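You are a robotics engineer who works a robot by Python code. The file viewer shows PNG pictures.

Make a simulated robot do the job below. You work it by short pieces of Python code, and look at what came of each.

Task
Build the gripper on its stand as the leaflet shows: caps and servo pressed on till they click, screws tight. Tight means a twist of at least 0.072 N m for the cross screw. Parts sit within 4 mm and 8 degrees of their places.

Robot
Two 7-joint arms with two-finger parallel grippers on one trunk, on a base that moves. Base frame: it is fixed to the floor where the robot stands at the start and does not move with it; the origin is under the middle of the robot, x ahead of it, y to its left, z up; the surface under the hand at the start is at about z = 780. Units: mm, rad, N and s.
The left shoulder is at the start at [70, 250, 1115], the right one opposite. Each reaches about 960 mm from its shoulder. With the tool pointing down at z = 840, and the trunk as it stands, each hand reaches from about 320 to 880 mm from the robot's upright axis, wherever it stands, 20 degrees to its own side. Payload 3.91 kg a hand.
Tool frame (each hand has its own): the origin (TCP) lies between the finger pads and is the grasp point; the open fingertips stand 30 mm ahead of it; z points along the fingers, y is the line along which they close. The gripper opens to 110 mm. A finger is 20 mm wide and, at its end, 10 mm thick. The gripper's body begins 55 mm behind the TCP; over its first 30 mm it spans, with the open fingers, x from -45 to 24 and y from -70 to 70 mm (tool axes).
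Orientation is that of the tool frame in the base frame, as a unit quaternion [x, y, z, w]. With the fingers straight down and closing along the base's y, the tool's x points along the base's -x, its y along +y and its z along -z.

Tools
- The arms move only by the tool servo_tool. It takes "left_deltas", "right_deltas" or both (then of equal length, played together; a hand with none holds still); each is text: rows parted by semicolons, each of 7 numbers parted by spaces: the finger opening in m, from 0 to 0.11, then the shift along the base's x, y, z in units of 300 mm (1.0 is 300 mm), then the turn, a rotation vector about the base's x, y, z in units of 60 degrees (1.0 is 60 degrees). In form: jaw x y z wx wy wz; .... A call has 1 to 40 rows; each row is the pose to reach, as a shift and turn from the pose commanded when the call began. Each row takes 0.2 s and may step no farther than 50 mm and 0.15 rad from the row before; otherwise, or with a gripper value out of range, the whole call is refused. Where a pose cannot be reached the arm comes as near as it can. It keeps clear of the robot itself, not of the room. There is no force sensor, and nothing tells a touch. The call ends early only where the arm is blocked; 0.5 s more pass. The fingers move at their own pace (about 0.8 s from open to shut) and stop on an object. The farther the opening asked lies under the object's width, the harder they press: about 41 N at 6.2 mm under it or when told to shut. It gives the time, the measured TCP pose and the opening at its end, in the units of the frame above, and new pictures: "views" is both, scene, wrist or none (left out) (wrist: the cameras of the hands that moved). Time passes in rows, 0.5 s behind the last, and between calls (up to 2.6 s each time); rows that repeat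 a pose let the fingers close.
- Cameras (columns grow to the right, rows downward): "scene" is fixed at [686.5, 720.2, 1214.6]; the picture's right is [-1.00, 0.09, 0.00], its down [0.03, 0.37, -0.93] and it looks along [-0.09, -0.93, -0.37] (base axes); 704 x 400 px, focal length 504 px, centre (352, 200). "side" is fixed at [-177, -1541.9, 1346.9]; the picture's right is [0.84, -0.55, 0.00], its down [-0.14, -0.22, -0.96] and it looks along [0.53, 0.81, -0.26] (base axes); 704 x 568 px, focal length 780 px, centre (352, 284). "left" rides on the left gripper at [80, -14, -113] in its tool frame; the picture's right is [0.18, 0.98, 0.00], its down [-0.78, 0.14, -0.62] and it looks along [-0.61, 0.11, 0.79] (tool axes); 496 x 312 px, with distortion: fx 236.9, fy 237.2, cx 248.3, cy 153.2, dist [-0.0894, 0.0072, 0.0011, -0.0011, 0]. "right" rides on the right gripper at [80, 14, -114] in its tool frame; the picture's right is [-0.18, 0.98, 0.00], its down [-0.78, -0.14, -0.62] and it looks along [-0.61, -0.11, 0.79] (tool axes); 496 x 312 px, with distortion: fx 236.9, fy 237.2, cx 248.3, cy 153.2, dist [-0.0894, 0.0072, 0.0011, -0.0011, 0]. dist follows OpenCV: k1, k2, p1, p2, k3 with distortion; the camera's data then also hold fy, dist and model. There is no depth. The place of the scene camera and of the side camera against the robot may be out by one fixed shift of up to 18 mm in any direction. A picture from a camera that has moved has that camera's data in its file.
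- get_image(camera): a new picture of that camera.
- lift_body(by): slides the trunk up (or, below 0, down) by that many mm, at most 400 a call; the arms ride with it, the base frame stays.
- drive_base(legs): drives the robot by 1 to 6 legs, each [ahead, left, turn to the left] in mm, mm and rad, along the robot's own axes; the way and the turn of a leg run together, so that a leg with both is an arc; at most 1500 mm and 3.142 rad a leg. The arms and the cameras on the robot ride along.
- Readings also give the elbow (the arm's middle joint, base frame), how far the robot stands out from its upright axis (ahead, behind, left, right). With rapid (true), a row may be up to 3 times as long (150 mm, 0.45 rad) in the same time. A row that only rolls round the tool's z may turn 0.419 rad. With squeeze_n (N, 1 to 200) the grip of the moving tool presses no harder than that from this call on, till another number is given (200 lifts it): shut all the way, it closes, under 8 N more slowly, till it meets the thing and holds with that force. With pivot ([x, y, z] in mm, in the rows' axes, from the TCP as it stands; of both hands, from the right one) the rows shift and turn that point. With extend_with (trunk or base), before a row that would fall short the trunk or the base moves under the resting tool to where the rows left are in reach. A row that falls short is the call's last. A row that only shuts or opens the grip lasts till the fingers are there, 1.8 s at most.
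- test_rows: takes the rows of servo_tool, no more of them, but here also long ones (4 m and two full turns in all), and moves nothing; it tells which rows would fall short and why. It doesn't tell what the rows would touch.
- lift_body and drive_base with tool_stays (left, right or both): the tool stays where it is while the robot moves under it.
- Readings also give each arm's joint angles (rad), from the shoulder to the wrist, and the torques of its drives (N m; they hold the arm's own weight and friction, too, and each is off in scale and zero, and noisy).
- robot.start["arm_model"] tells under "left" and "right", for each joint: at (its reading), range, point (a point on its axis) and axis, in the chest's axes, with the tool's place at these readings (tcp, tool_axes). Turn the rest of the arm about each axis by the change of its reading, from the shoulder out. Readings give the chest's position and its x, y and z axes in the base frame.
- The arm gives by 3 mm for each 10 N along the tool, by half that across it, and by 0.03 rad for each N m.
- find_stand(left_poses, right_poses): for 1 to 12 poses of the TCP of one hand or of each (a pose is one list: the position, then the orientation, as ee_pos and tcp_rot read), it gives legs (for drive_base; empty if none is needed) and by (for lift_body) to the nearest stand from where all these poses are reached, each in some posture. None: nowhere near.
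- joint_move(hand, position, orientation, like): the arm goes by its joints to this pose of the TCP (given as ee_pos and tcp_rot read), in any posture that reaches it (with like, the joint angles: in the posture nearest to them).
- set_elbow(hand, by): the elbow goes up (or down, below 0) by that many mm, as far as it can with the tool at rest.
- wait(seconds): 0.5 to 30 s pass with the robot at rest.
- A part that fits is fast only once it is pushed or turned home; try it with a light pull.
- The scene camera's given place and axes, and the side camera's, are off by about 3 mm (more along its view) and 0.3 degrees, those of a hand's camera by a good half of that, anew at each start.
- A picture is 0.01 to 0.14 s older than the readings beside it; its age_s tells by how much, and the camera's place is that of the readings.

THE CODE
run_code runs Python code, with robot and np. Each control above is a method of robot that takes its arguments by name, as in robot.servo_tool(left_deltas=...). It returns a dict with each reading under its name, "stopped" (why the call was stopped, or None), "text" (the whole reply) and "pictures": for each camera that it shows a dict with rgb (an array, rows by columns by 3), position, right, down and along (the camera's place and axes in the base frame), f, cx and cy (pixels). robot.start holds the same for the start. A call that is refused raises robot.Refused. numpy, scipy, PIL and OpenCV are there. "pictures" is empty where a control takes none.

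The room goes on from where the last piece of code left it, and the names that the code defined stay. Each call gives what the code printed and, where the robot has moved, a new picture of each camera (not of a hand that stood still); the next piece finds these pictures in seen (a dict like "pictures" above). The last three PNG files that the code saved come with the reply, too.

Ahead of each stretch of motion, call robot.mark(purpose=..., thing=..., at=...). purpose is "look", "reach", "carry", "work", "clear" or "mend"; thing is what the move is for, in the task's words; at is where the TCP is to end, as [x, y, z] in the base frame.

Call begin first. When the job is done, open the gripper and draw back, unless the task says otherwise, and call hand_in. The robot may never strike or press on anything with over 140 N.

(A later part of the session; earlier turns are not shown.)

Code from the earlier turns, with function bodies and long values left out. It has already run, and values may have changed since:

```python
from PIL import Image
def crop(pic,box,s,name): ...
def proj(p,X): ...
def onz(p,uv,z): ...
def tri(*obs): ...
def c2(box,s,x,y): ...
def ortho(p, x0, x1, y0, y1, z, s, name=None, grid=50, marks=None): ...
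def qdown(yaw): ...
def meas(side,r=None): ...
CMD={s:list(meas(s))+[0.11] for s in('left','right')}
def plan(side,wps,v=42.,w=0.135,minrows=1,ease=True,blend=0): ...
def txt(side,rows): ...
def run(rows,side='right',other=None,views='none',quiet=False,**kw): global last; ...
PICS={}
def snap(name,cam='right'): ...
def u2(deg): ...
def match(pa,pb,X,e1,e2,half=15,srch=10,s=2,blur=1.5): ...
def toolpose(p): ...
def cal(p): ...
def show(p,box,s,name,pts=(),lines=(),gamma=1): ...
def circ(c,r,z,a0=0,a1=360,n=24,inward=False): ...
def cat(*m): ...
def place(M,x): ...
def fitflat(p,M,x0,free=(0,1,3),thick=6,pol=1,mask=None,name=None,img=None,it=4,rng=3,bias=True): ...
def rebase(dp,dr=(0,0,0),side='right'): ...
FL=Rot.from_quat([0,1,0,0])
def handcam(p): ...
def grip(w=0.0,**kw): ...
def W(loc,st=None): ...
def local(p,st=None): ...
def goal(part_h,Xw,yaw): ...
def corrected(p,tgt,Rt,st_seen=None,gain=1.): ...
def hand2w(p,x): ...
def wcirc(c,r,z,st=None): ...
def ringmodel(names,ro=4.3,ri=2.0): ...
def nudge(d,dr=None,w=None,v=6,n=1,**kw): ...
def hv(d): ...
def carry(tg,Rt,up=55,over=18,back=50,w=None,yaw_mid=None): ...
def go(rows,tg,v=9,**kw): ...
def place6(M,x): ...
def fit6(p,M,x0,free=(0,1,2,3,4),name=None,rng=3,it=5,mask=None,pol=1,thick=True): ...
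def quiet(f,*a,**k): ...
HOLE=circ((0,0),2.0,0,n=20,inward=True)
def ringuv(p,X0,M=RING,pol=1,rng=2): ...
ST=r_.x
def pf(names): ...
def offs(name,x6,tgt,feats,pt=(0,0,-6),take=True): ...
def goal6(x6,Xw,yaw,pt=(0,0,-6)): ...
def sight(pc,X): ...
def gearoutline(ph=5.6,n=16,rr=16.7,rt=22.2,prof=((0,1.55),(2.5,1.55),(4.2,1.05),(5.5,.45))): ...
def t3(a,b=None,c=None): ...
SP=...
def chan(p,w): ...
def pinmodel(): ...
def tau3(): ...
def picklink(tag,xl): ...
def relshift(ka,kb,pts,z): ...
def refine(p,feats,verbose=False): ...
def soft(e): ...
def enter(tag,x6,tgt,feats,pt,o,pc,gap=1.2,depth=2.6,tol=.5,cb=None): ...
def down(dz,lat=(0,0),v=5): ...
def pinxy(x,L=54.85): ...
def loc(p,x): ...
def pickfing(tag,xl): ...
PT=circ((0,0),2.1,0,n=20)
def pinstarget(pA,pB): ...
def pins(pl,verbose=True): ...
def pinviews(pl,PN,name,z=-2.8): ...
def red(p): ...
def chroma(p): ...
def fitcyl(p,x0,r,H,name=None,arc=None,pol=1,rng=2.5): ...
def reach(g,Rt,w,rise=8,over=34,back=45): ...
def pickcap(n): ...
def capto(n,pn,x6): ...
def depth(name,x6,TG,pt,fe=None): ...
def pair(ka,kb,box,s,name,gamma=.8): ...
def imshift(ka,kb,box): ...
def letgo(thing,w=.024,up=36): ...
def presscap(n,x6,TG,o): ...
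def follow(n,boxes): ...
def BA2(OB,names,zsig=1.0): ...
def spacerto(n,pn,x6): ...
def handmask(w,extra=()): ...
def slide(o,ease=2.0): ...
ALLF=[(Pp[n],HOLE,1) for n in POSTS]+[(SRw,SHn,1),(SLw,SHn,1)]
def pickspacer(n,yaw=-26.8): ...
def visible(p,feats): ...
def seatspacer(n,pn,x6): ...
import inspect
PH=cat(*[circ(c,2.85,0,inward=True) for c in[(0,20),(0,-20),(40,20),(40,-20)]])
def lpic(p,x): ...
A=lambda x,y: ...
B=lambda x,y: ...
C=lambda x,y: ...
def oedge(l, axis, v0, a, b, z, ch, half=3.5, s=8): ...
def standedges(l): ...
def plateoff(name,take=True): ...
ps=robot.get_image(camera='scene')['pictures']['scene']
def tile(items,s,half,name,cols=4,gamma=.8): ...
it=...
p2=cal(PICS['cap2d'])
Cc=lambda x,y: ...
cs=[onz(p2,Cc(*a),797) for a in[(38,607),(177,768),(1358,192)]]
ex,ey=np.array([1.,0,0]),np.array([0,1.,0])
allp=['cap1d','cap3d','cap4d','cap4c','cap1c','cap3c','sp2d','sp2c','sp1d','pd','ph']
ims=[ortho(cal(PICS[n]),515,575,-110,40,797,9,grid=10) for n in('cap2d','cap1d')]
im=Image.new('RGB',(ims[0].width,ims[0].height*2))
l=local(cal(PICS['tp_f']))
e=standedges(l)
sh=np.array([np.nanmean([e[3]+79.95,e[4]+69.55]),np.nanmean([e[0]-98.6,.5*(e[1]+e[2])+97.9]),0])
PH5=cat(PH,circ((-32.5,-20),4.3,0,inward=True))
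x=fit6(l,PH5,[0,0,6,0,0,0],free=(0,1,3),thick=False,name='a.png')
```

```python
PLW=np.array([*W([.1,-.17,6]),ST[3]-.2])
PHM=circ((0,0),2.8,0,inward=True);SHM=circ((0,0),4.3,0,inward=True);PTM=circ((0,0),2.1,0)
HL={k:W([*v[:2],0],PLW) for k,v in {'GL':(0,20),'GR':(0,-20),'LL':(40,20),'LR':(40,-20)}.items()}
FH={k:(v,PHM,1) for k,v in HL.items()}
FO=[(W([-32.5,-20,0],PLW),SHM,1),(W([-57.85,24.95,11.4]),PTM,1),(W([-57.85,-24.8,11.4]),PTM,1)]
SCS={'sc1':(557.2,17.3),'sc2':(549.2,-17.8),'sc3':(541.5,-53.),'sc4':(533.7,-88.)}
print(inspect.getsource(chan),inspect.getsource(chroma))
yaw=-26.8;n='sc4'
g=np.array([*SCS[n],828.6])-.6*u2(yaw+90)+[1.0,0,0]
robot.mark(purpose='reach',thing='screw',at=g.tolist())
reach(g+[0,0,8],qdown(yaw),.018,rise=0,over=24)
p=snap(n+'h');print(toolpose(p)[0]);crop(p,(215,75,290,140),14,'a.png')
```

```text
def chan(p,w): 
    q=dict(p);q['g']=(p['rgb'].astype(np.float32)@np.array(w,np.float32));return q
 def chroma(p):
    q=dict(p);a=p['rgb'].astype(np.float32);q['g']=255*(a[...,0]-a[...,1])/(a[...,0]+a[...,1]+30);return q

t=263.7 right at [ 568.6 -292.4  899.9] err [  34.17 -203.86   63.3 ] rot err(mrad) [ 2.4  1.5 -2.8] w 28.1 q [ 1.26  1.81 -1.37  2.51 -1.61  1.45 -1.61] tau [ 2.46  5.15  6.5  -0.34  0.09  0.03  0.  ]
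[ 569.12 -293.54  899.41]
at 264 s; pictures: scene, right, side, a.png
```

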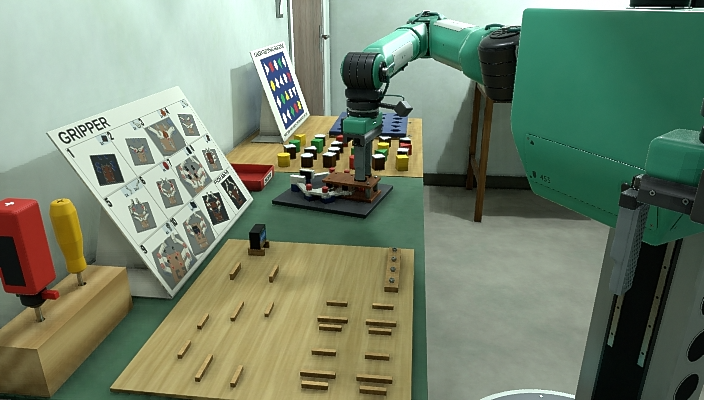

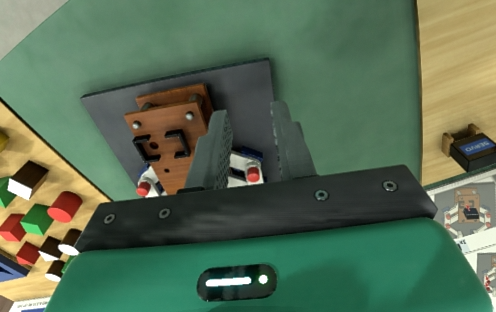

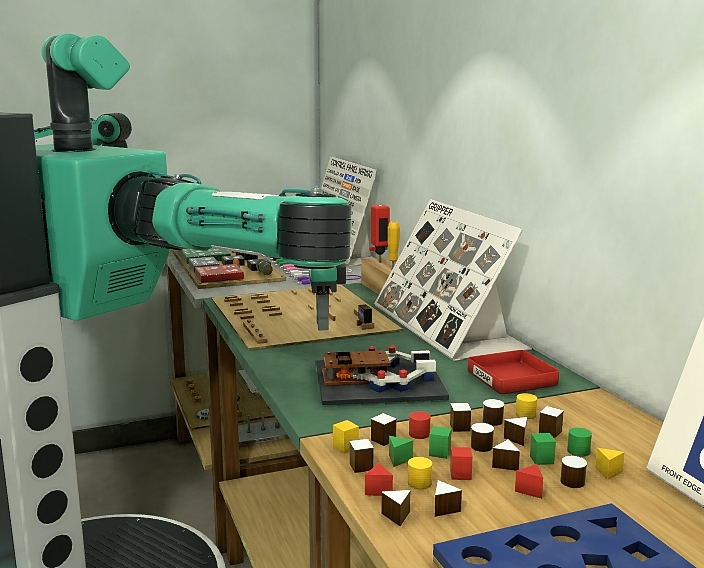

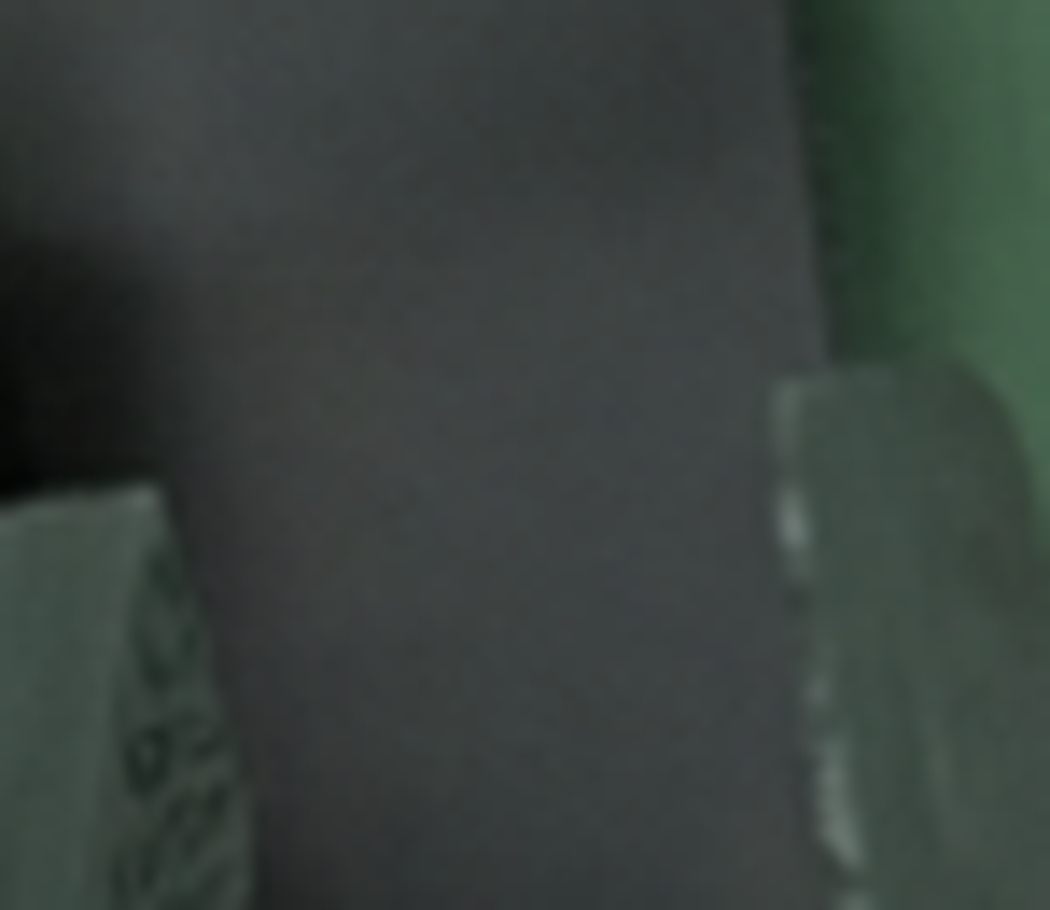

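```python
robot.mark(purpose='reach',thing='screw',at=g.tolist())
last=robot.lift_body(by=140,tool_stays='right');print(last['text'])
p,R=meas('right');CMD['right']=[p.copy(),qdown(-26.8),.018]
pl,Rl=meas('left');CMD['left']=[pl.copy(),CMD['left'][1],.11]
print((R*CMD['right'][1].inv()).as_rotvec()*1000)
def test(rows,side='right'):
    r=robot.test_rows(**{side+'_deltas':txt(side,rows)});print(r['text'])
tw=[g+[0,0,60],g,g+[0,0,55],np.array([548,-165,885.]),np.array([570,-280,885.]),np.array([557,17,829.]),np.array([600,-375,860.])]
test([(a,qdown(-26.8),.018) for a in tw])
```

```text
time_s: 266.5
left_ee_pos: [400.0, 429.7, 1169.3]
left_tcp_rot: [-0.301, 0.954, 0.0, -0.001]
left_gripper_width: 109.9
left_joint angles: [1.662, 1.285, -1.295, 2.344, 1.85, -1.81, 1.354]
left_joint torques: [8.48, -0.01, 5.74, -2.32, 0.0, 0.2, 0.04]
left_elbow: [120.2, 658.7, 1263.8]
right_ee_pos: [570.8, -293.2, 899.1]
right_tcp_rot: [0.235, 0.972, 0.001, 0.0]
right_gripper_width: 17.7
right_joint angles: [1.042, 1.667, -1.663, 2.393, -2.019, 1.122, -1.489]
right_joint torques: [4.32, 9.03, 5.87, 3.02, 0.05, 0.1, -0.05]
right_elbow: [423.0, -592.7, 1257.5]
trunk travel left (down, up): [-685.0, 255.0]
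robot x, y, heading: [149.5, -2.6, 0.351]
stands out: [436.0, 290.0, 702.0, 724.0]
chest position: [153.7, -0.3, 1248.7]
chest axes: [[0.9385, 0.3452, -0.002], [-0.3452, 0.9385, 0.0003], [0.002, 0.0004, 1.0]]
[ 1.95 -0.46 -6.69]
every row is in reach
at 266 s; pictures: scene, right, left, side
```

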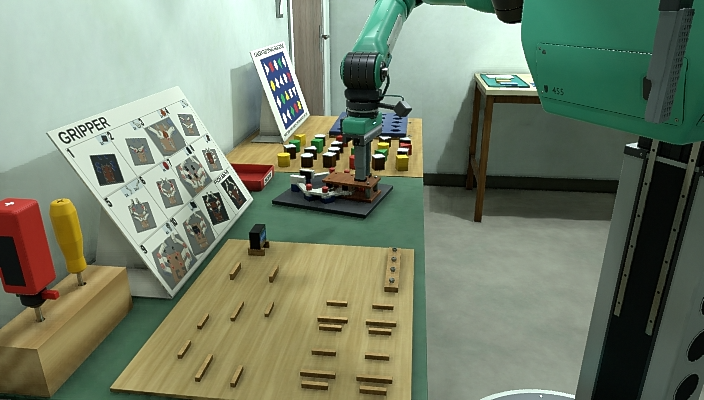

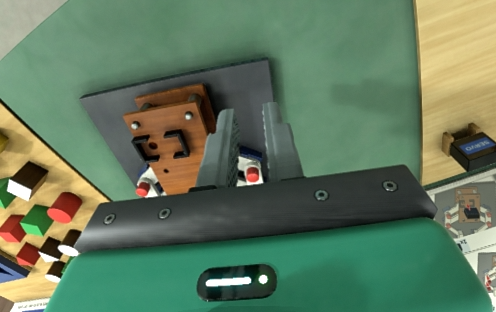

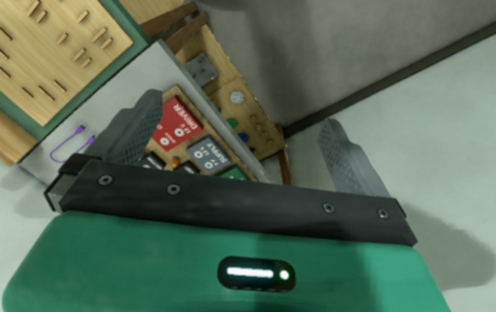

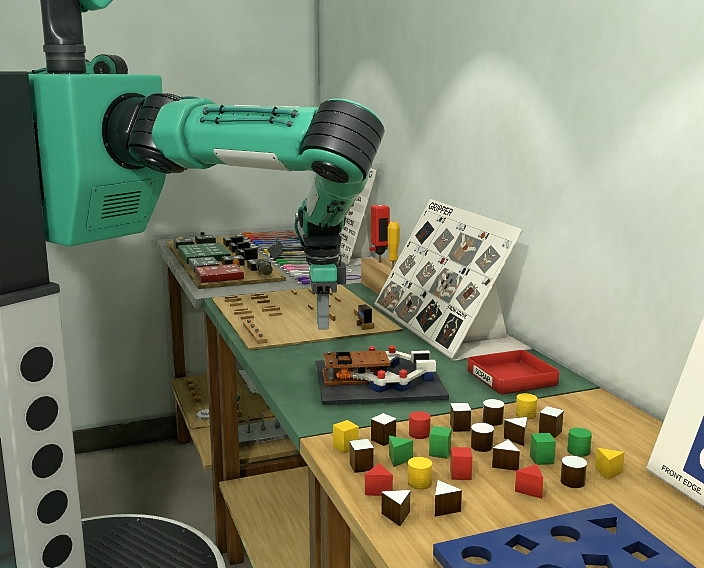

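```python
n='sc4';yaw=-26.8
def toscrew(n,h=8):
    g=np.array([*SCS[n],828.6])-.6*u2(yaw+90)+OFFB
    robot.mark(purpose='reach',thing='screw',at=g.tolist())
    c=CMD['right'][0];d=g-c;d[2]=0;d/=np.linalg.norm(d)
    a=c+50*d;b=g-45*d;b[2]=868
    rows=plan('right',[(a,None,.018),(b,qdown(yaw),.018),(g+[0,0,h+14],None,.018)],blend=.6)
    go(rows,g+[0,0,h],v=7)
    p=snap(n+'h');print('cmd-act',CMD['right'][0]-toolpose(p)[0]);return g,p
OFFB=np.array([0,0,0.])
g,p=toscrew(n);crop(p,(215,75,290,140),14,'a.png')
```

```text
t=268.7 right at [532.  -87.9 837. ] err [-1.43  0.64  0.4 ] rot err(mrad) [ 0.   0.  -6.7] w 17.7 q [ 0.99  0.97 -1.73  2.34 -2.26  1.36 -0.85] tau [13.34  6.29  5.43  5.2  -0.05 -0.1  -0.05]
cmd-act [ 2.25 -0.69  0.11]
at 269 s; pictures: scene, right, side, a.png
```

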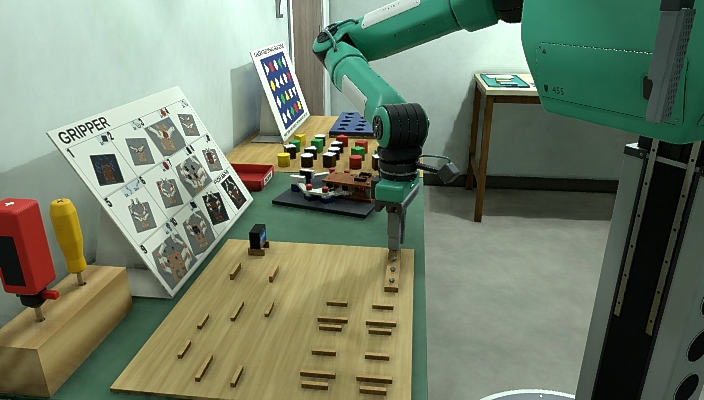

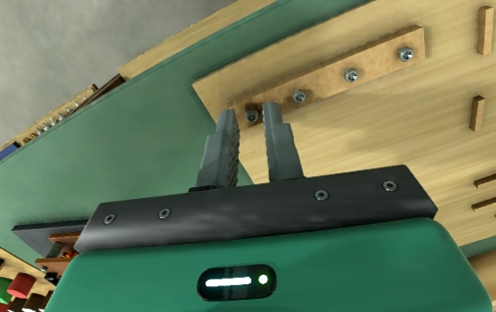

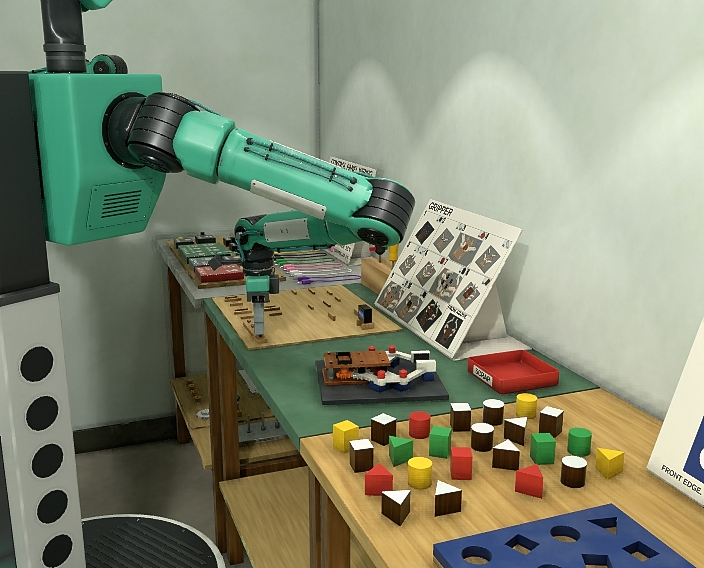

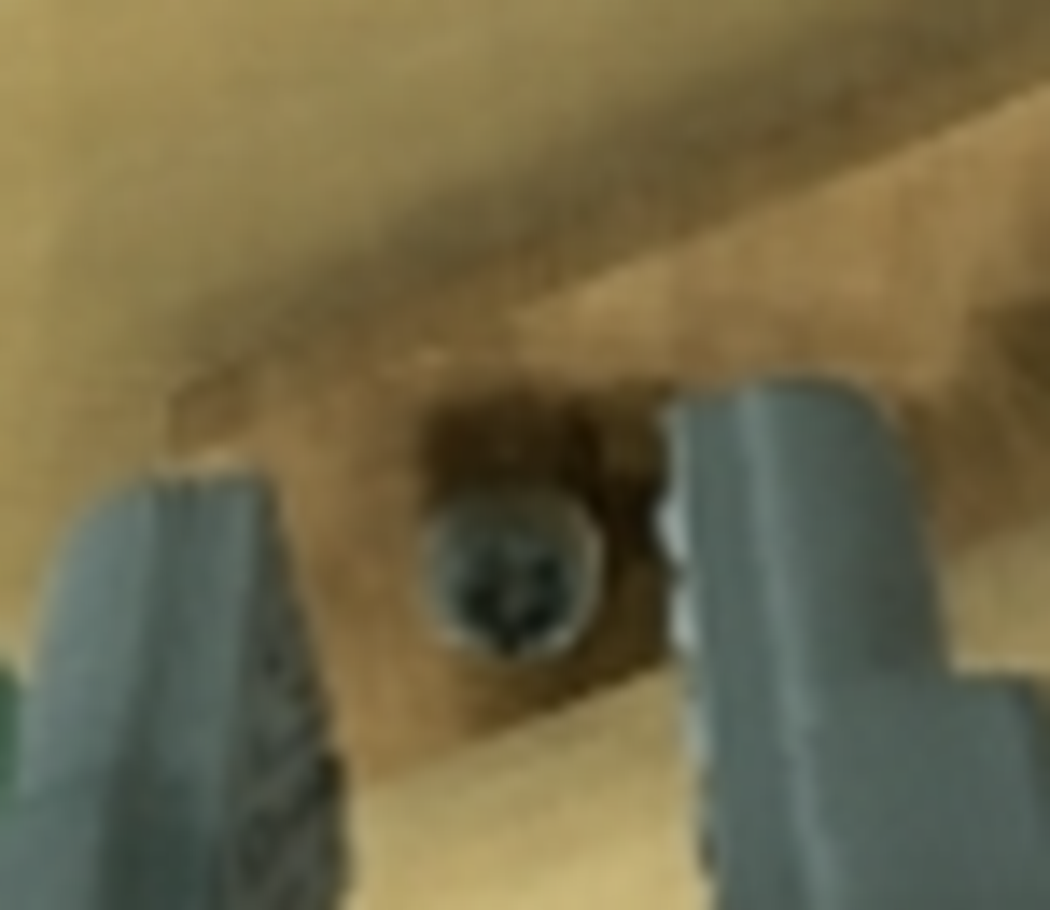

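```python
def grayness(p):
    q=dict(p);a=p['rgb'].astype(np.float32);q['g']=255*(a[...,2]-a[...,0])/(a[...,0]+a[...,2]+10);return q
hp=handcam(p);z=803.1-toolpose(p)[0][2]
im=grayness(p)['g'];Image.fromarray(np.clip(im*2+180,0,255).astype(np.uint8)).crop((215,35,430,140)).resize((215*6,105*6),Image.BICUBIC).save('c.png')
pc=cal(p);X=[]
for k in['sc1','sc2','sc3','sc4']:
    X.append(fitcyl(grayness(pc),[*SCS[k],803.1],4.3,4,name='a.png' if k=='sc4' else 'b.png' if k=='sc3' else None,rng=3.5)[:3])
print(np.linalg.norm(np.diff(X,axis=0),axis=1))
t,R=toolpose(p);print('in hand',(R*FL).inv().apply(X[3]-t))
```

```text
fit [556.45  16.94 803.1    0.  ] n 60 rms 0.41 bias -0.89
fit [548.78 -18.01 803.1    0.  ] n 60 rms 0.42 bias -0.90
fit [540.83 -53.28 803.1    0.  ] n 60 rms 0.44 bias -0.20
fit [533.34 -87.82 803.1    0.  ] n 59 rms 0.32 bias 0.24
[35.79 36.15 35.34]
in hand [  1.96   1.01 -33.38]
at 269 s; pictures: c.png, b.png, a.png
```

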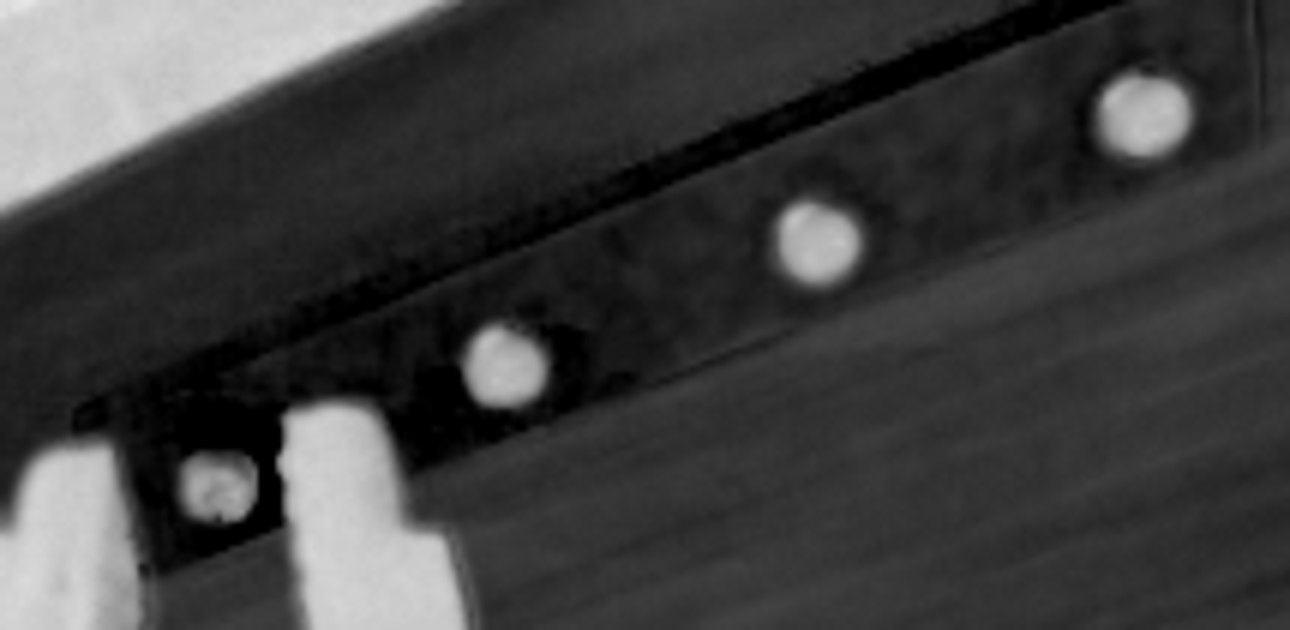

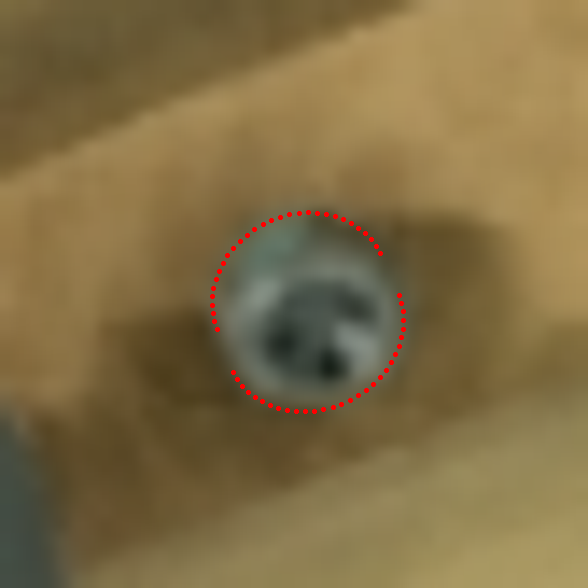

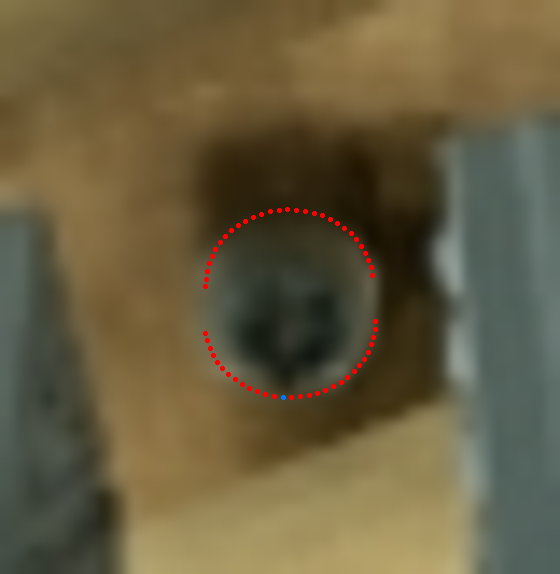

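```python
def gripscrew(n,p):
    hp=grayness(handcam(p));t,R=toolpose(p);z=802.7-.5*(t[2]+CMD['right'][0][2]+.2)
    x=fitcyl(hp,[0,.6,z],4.3,4,rng=5);x=fitcyl(hp,x,4.3,4,rng=2,name='b.png')
    assert np.hypot(x[0],x[1]-.6)<4
    e=(R*FL).apply([x[0],x[1]-.6,0]);dz=-z-25.7
    c=CMD['right'][0];R0=CMD['right'][1]
    run([(c+[e[0]*f,e[1]*f,-dz*h],R0,.018) for f,h in((.7,.35),(1,.75),(1,1))])
    p=snap(n+'d');x=fitcyl(grayness(handcam(p)),[0,.6,-25.7],4.3,4,rng=3,name='c.png')
    return x
x=gripscrew(n,p)
if abs(x[1]-.6)<1.0:
    grip(0.0,squeeze_n=25);p=snap(n+'c');crop(p,(225,95,275,145),20,'a.png')
```

```text
fit [  2.29   0.96 -33.94   0.  ] n 60 rms 0.39 bias 0.28
fit [  2.28   0.95 -33.94   0.  ] n 60 rms 0.38 bias 0.27
t=269.6 right at [532.3 -88.7 829.4] err [-3.32  0.56  1.04] rot err(mrad) [ 0.5  1.9 -6.7] w 17.7 q [ 0.98  0.97 -1.73  2.32 -2.27  1.35 -0.86] tau [13.73  5.21  5.85  5.42 -0.02  0.04  0.  ]
fit [  0.54   0.42 -25.7    0.  ] n 60 rms 0.25 bias 0.40
t=270.4 right at [532.1 -88.6 829.7] err [-3.52  0.66  1.34] rot err(mrad) [ 0.9  3.9 -6.7] w 7.4 q [ 0.98  0.97 -1.73  2.32 -2.27  1.35 -0.86] tau [12.8   6.19  5.52  5.05  0.02  0.03  0.  ]
at 270 s; pictures: scene, right, side, b.png, c.png, a.png
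```

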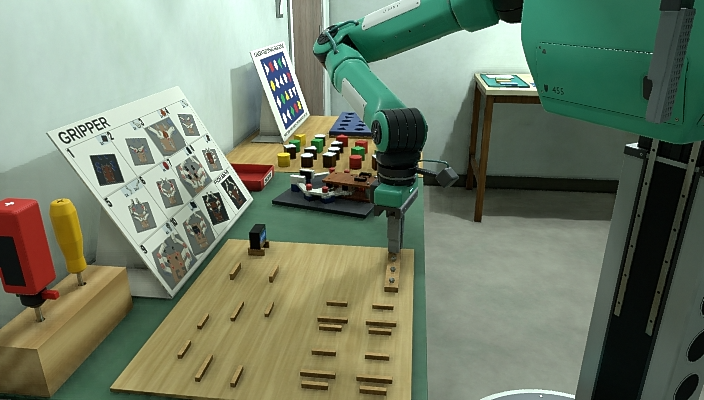

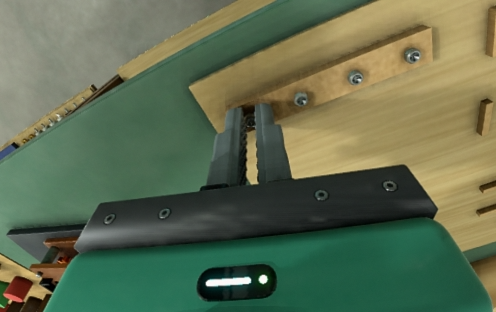

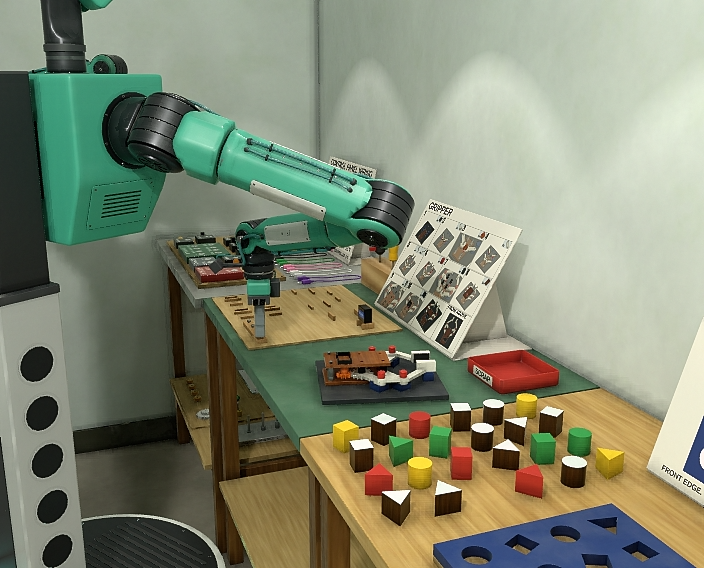

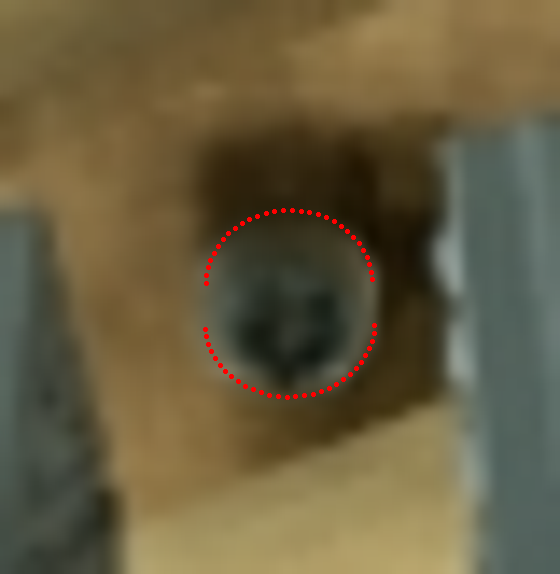

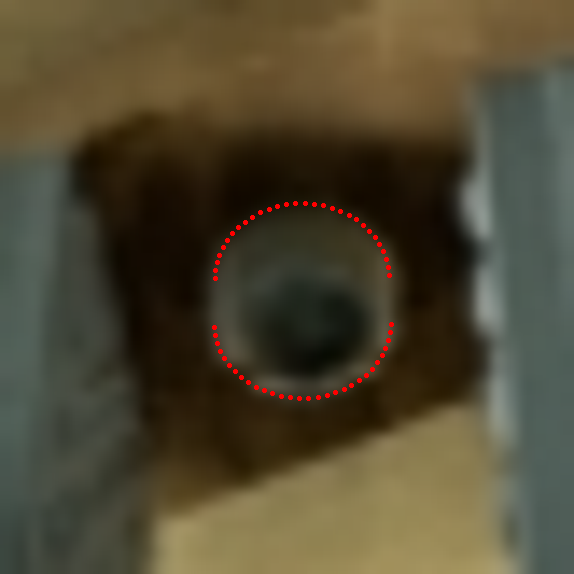

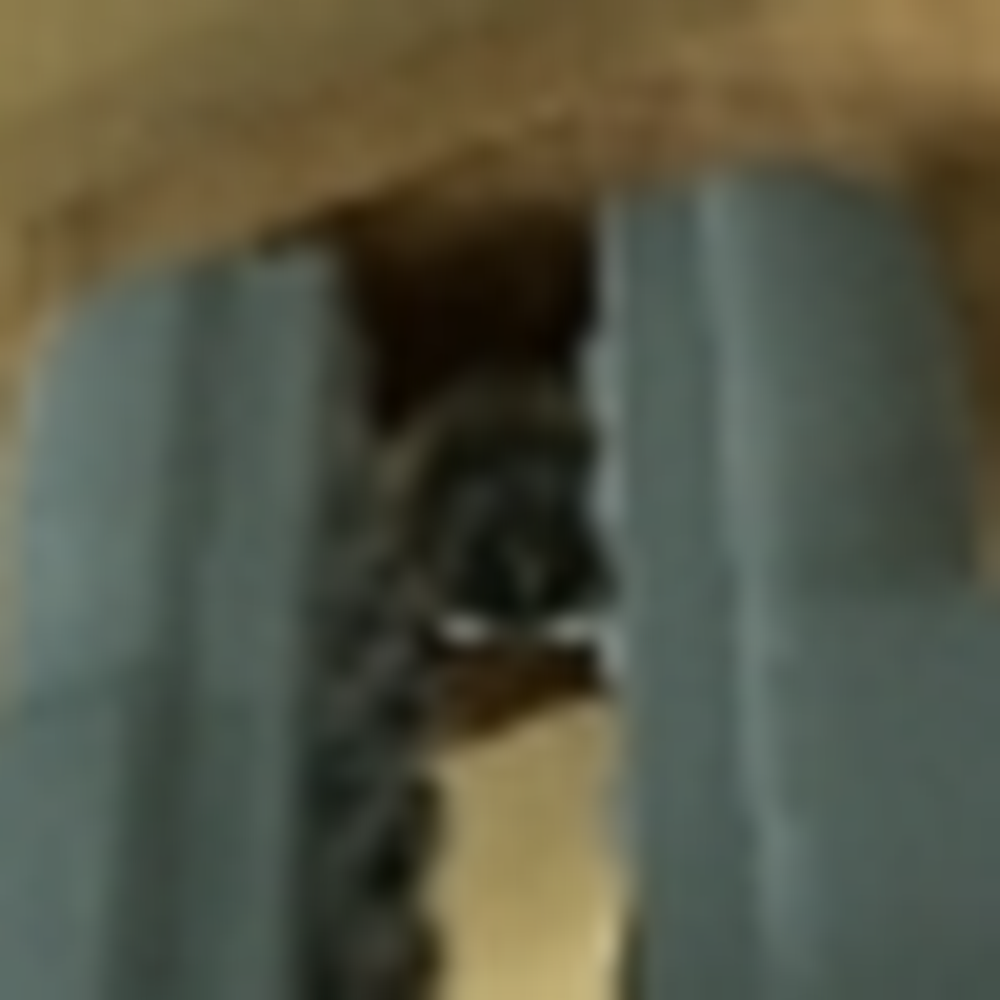

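```python
def screwto(n,hn,x6,h=7,OFF=np.array([2.,0,0])):
    tg,Rt=goal6(x6,HL[hn]+[0,0,h],-26.8,pt=PT);tg=tg+OFF
    robot.mark(purpose='carry',thing='screw',at=(tg-[0,0,h+6]).tolist())
    c=CMD['right'][0];d=tg-c;d[2]=0;d/=np.linalg.norm(d)
    a=c+45*d;a[2]=872;b=tg-75*d;b[2]=tg[2]+18
    r0=[(c+[0,0,z],CMD['right'][1],0) for z in(4,14)]
    sv=list(CMD['right']);CMD['right']=list(r0[-1])
    rows=plan('right',[(c+[0,0,26],None,0),(a,None,0),(b,Rt,0),(tg+[0,0,11],Rt,0)],blend=.5);CMD['right']=sv
    go(r0+rows,tg,v=6)
    return snap(n+'s')
PT=(0,0,-16);x6=np.array([.9,.55,-26.6,0,0,0])
p=screwto(n,'LR',x6);crop(p,(225,85,275,145),16,'a.png');crop(p,(130,0,370,190),5,'b.png')
```

```text
t=273.7 right at [ 615.  -430.7  882.3] err [-3.64 -1.04 -0.35] rot err(mrad) [ 1.4  5.8 -6.7] w 7.4 q [ 1.05  1.83 -1.7   2.09 -1.79  0.96 -1.99] tau [ 2.65 10.95  7.01  1.06 -0.06 -0.01  0.02]
at 274 s; pictures: scene, right, side, a.png, b.png
```

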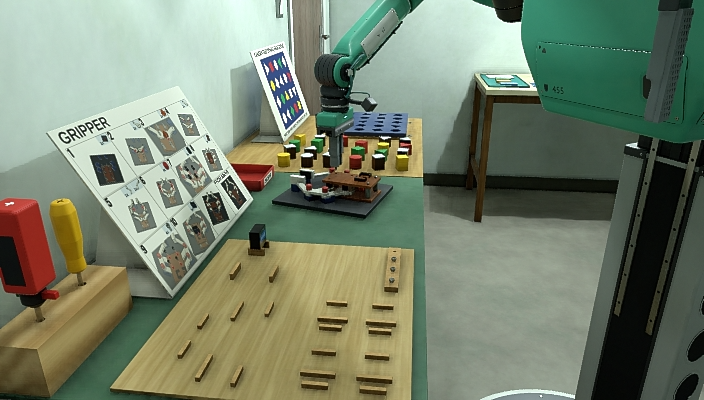

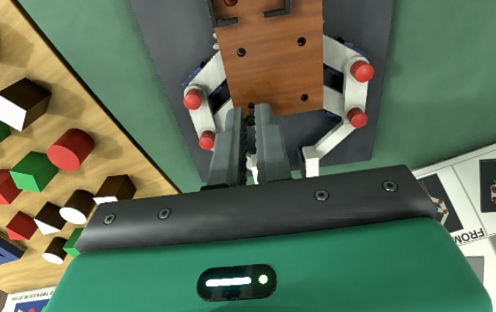

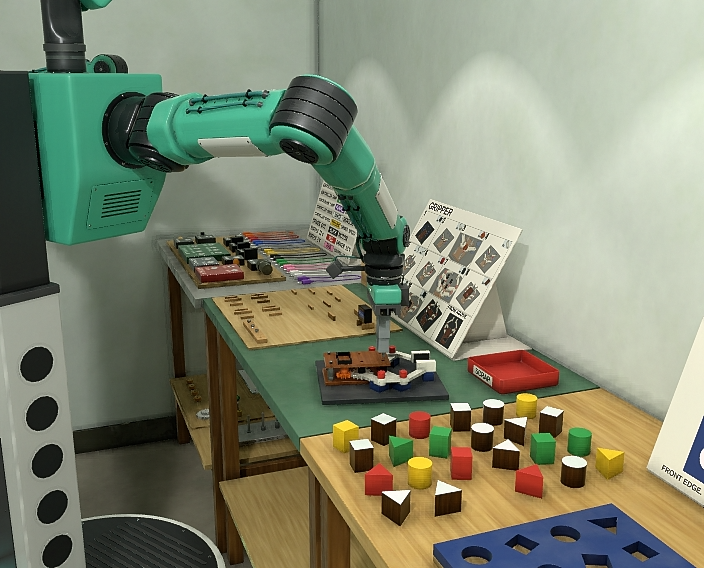

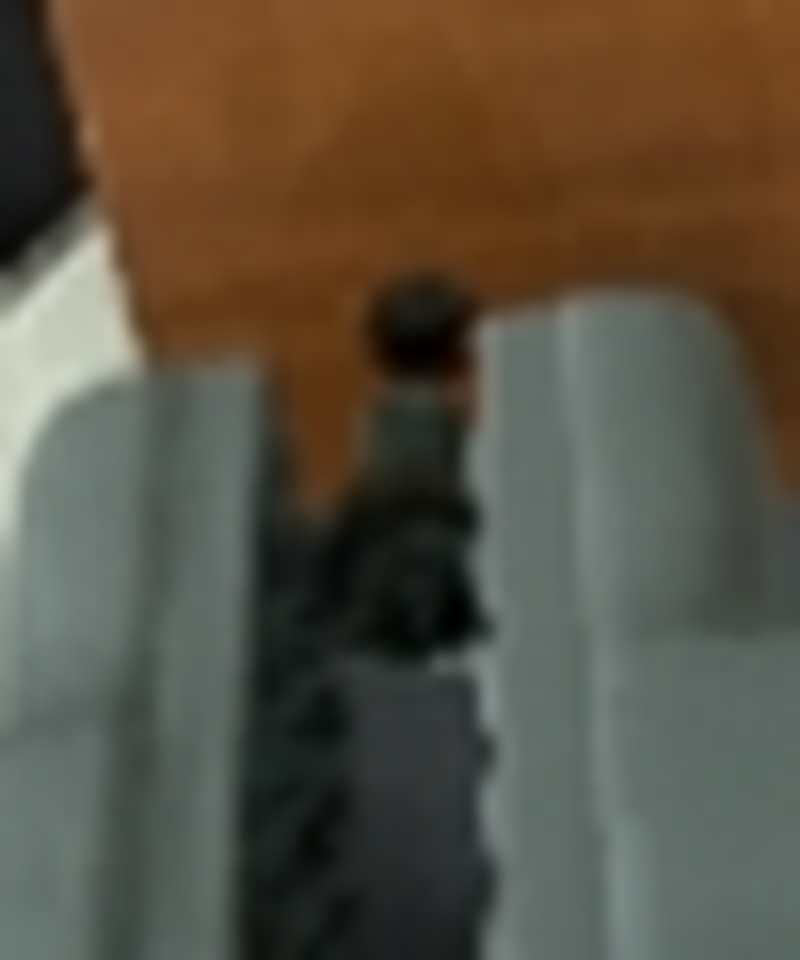

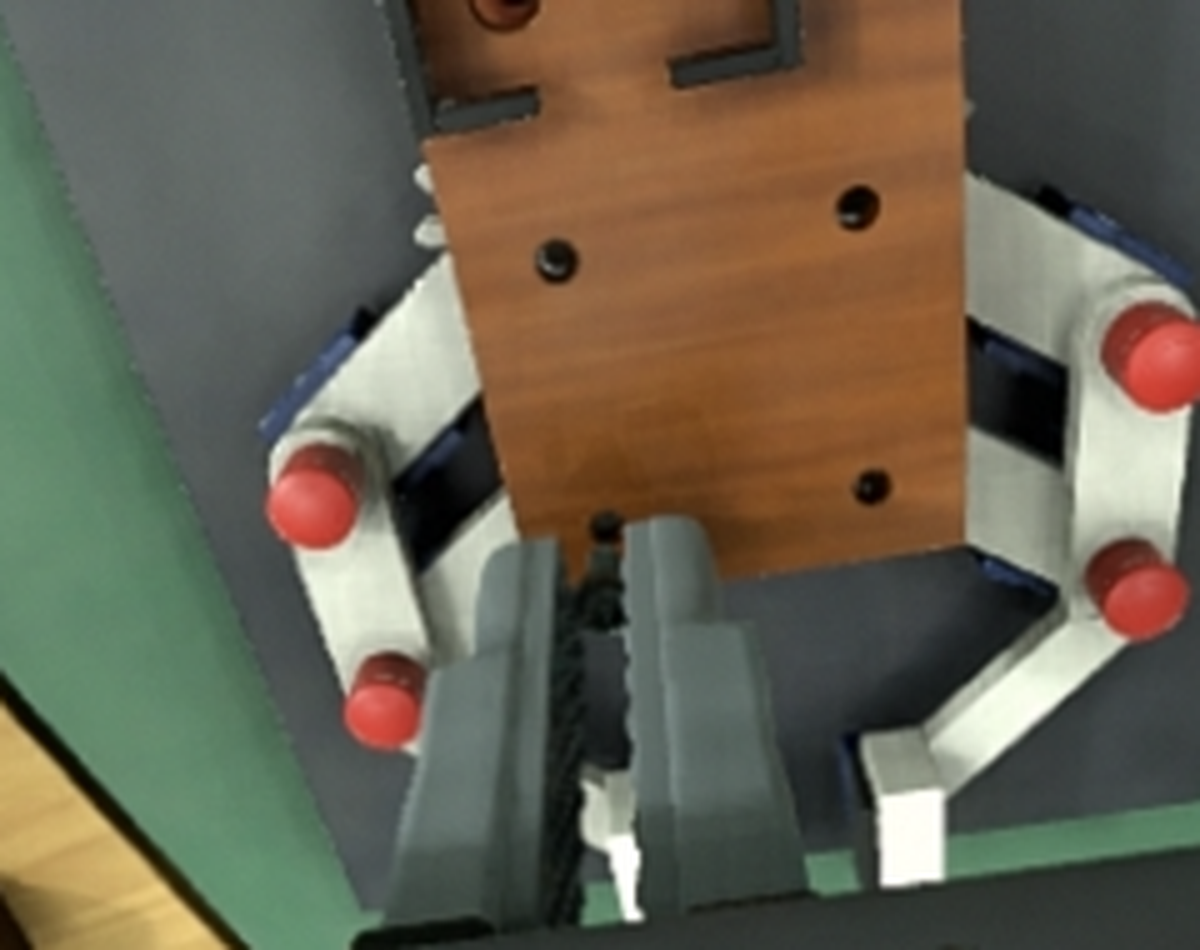

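```python
fe=[FH['GL'],FH['GR'],FH['LL']]
o,pc=offs(n+'s',x6,HL['LR'],fe,pt=PT,take=False)
def C3(c,r):return circ(c[:2],r,c[2],0,359,40)[0]
hp=handcam(p)
t,R=refine(p,fe)[1:];Rh=R*FL;hh=Rh.inv().apply(HL['LR']-t);print('hole in hand',hh)
show(hp,(235,95,267,132),28,'a.png',lines=[(C3(x6[:3],3.7),(255,0,0)),(C3(x6[:3]-[0,0,3.5],4),(255,255,0)),(C3(x6[:3]-[0,0,15.5],2),(0,255,0)),(C3(hh,2.8),(0,255,255))],gamma=.55)
show(handcam(PICS[n+'c']),(235,95,267,132),28,'b.png',lines=[(C3(x6[:3],3.7),(255,0,0)),(C3(x6[:3]-[0,0,3.5],4),(255,255,0))],gamma=.55)
```

```text
refine [ 0.88 -0.23  0.18 -0.   -0.23 -0.06] res px [-0.07  0.06  0.01 -0.04  0.07  0.02]
yaw rel -0.13 pitch 0.32 roll -0.05 part - target [-0.52 -0.51  6.51] cmd-actual [2.29 0.58 0.49]
hole in hand [  1.17   1.25 -49.11]
at 274 s; pictures: a.png, b.png
```

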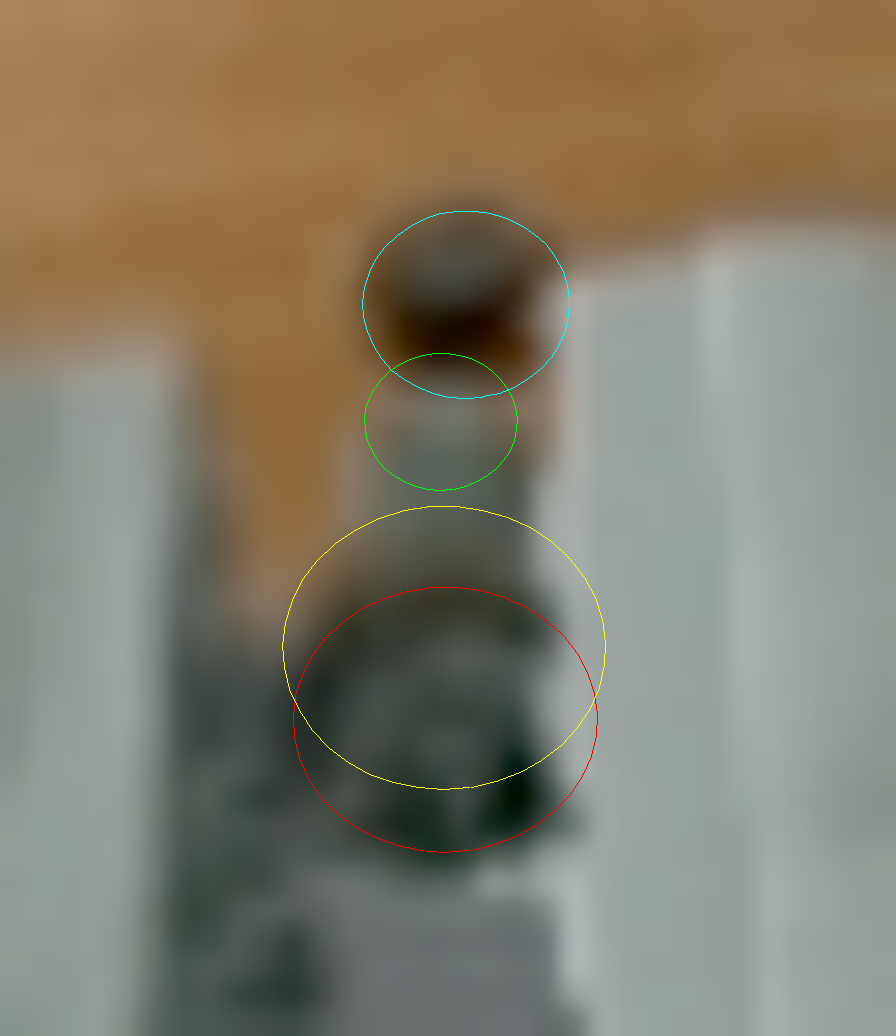

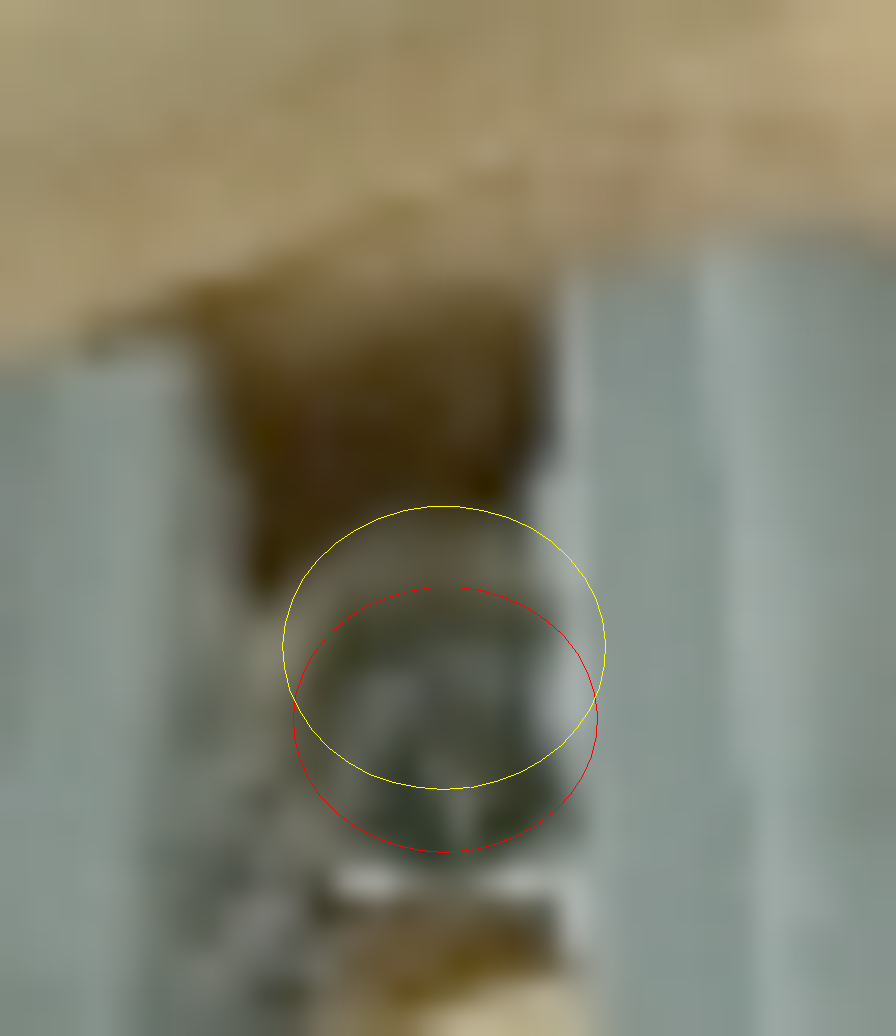

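```python
PT=(0,0,-15.5);x6=np.array([1.3,.6,-26.6,0,0,0])
o,pc=offs(n+'s',x6,HL['LR'],fe,pt=PT,take=False);tau0=np.array(last['right_joint torques'])
o,pc=enter(n,x6,HL['LR'],fe,PT,o,pc,gap=1.6,depth=3)
def screwshow(name,x6,hn,fe,out):
    p=PICS[name];t,R=refine(p,fe)[1:];hh=(R*FL).inv().apply(HL[hn]-t)
    show(handcam(p),(235,95,267,132),22,out,lines=[(C3(x6[:3],4),(255,0,0)),(C3(x6[:3]-[0,0,15.5],2),(0,255,0)),(C3(hh,2.8),(0,255,255))],gamma=.55)
screwshow(n+'_a',x6,'LR',fe,'a.png');screwshow(n+'_in',x6,'LR',fe,'b.png')
```

```text
refine [ 0.88 -0.23  0.18 -0.   -0.23 -0.06] res px [-0.07  0.06  0.01 -0.04  0.07  0.02]
yaw rel -0.13 pitch 0.32 roll -0.05 part - target [-0.14 -0.65  7.01] cmd-actual [2.29 0.58 0.49]
refine [-0.58  0.35  0.72  0.18  0.01 -0.13] res px [ 0.07 -0.07 -0.07 -0.03 -0.    0.1 ]
yaw rel -0.14 pitch 0.31 roll -0.05 part - target [-0.29  0.6   1.03] cmd-actual [2.39 0.12 1.05]
t=275.6 right at [ 616.6 -428.8  873. ] err [-2.1   0.3  -0.21] rot err(mrad) [ 0.9  3.9 -6.7] w 7.4 q [ 1.04  1.81 -1.72  2.08 -1.81  0.94 -1.97] tau [ 2.51 10.58  6.83  1.29 -0.06 -0.06 -0.01]
refine [-0.39  0.14 -0.37 -0.04 -0.03 -0.04] res px [-0.07 -0.02  0.07 -0.04 -0.    0.04]
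yaw rel -0.13 pitch 0.24 roll -0.08 part - target [-1.04  0.63 -2.24] cmd-actual [ 3.29 -0.19  0.3 ]
at 276 s; pictures: scene, right, side, a.png, b.png
```

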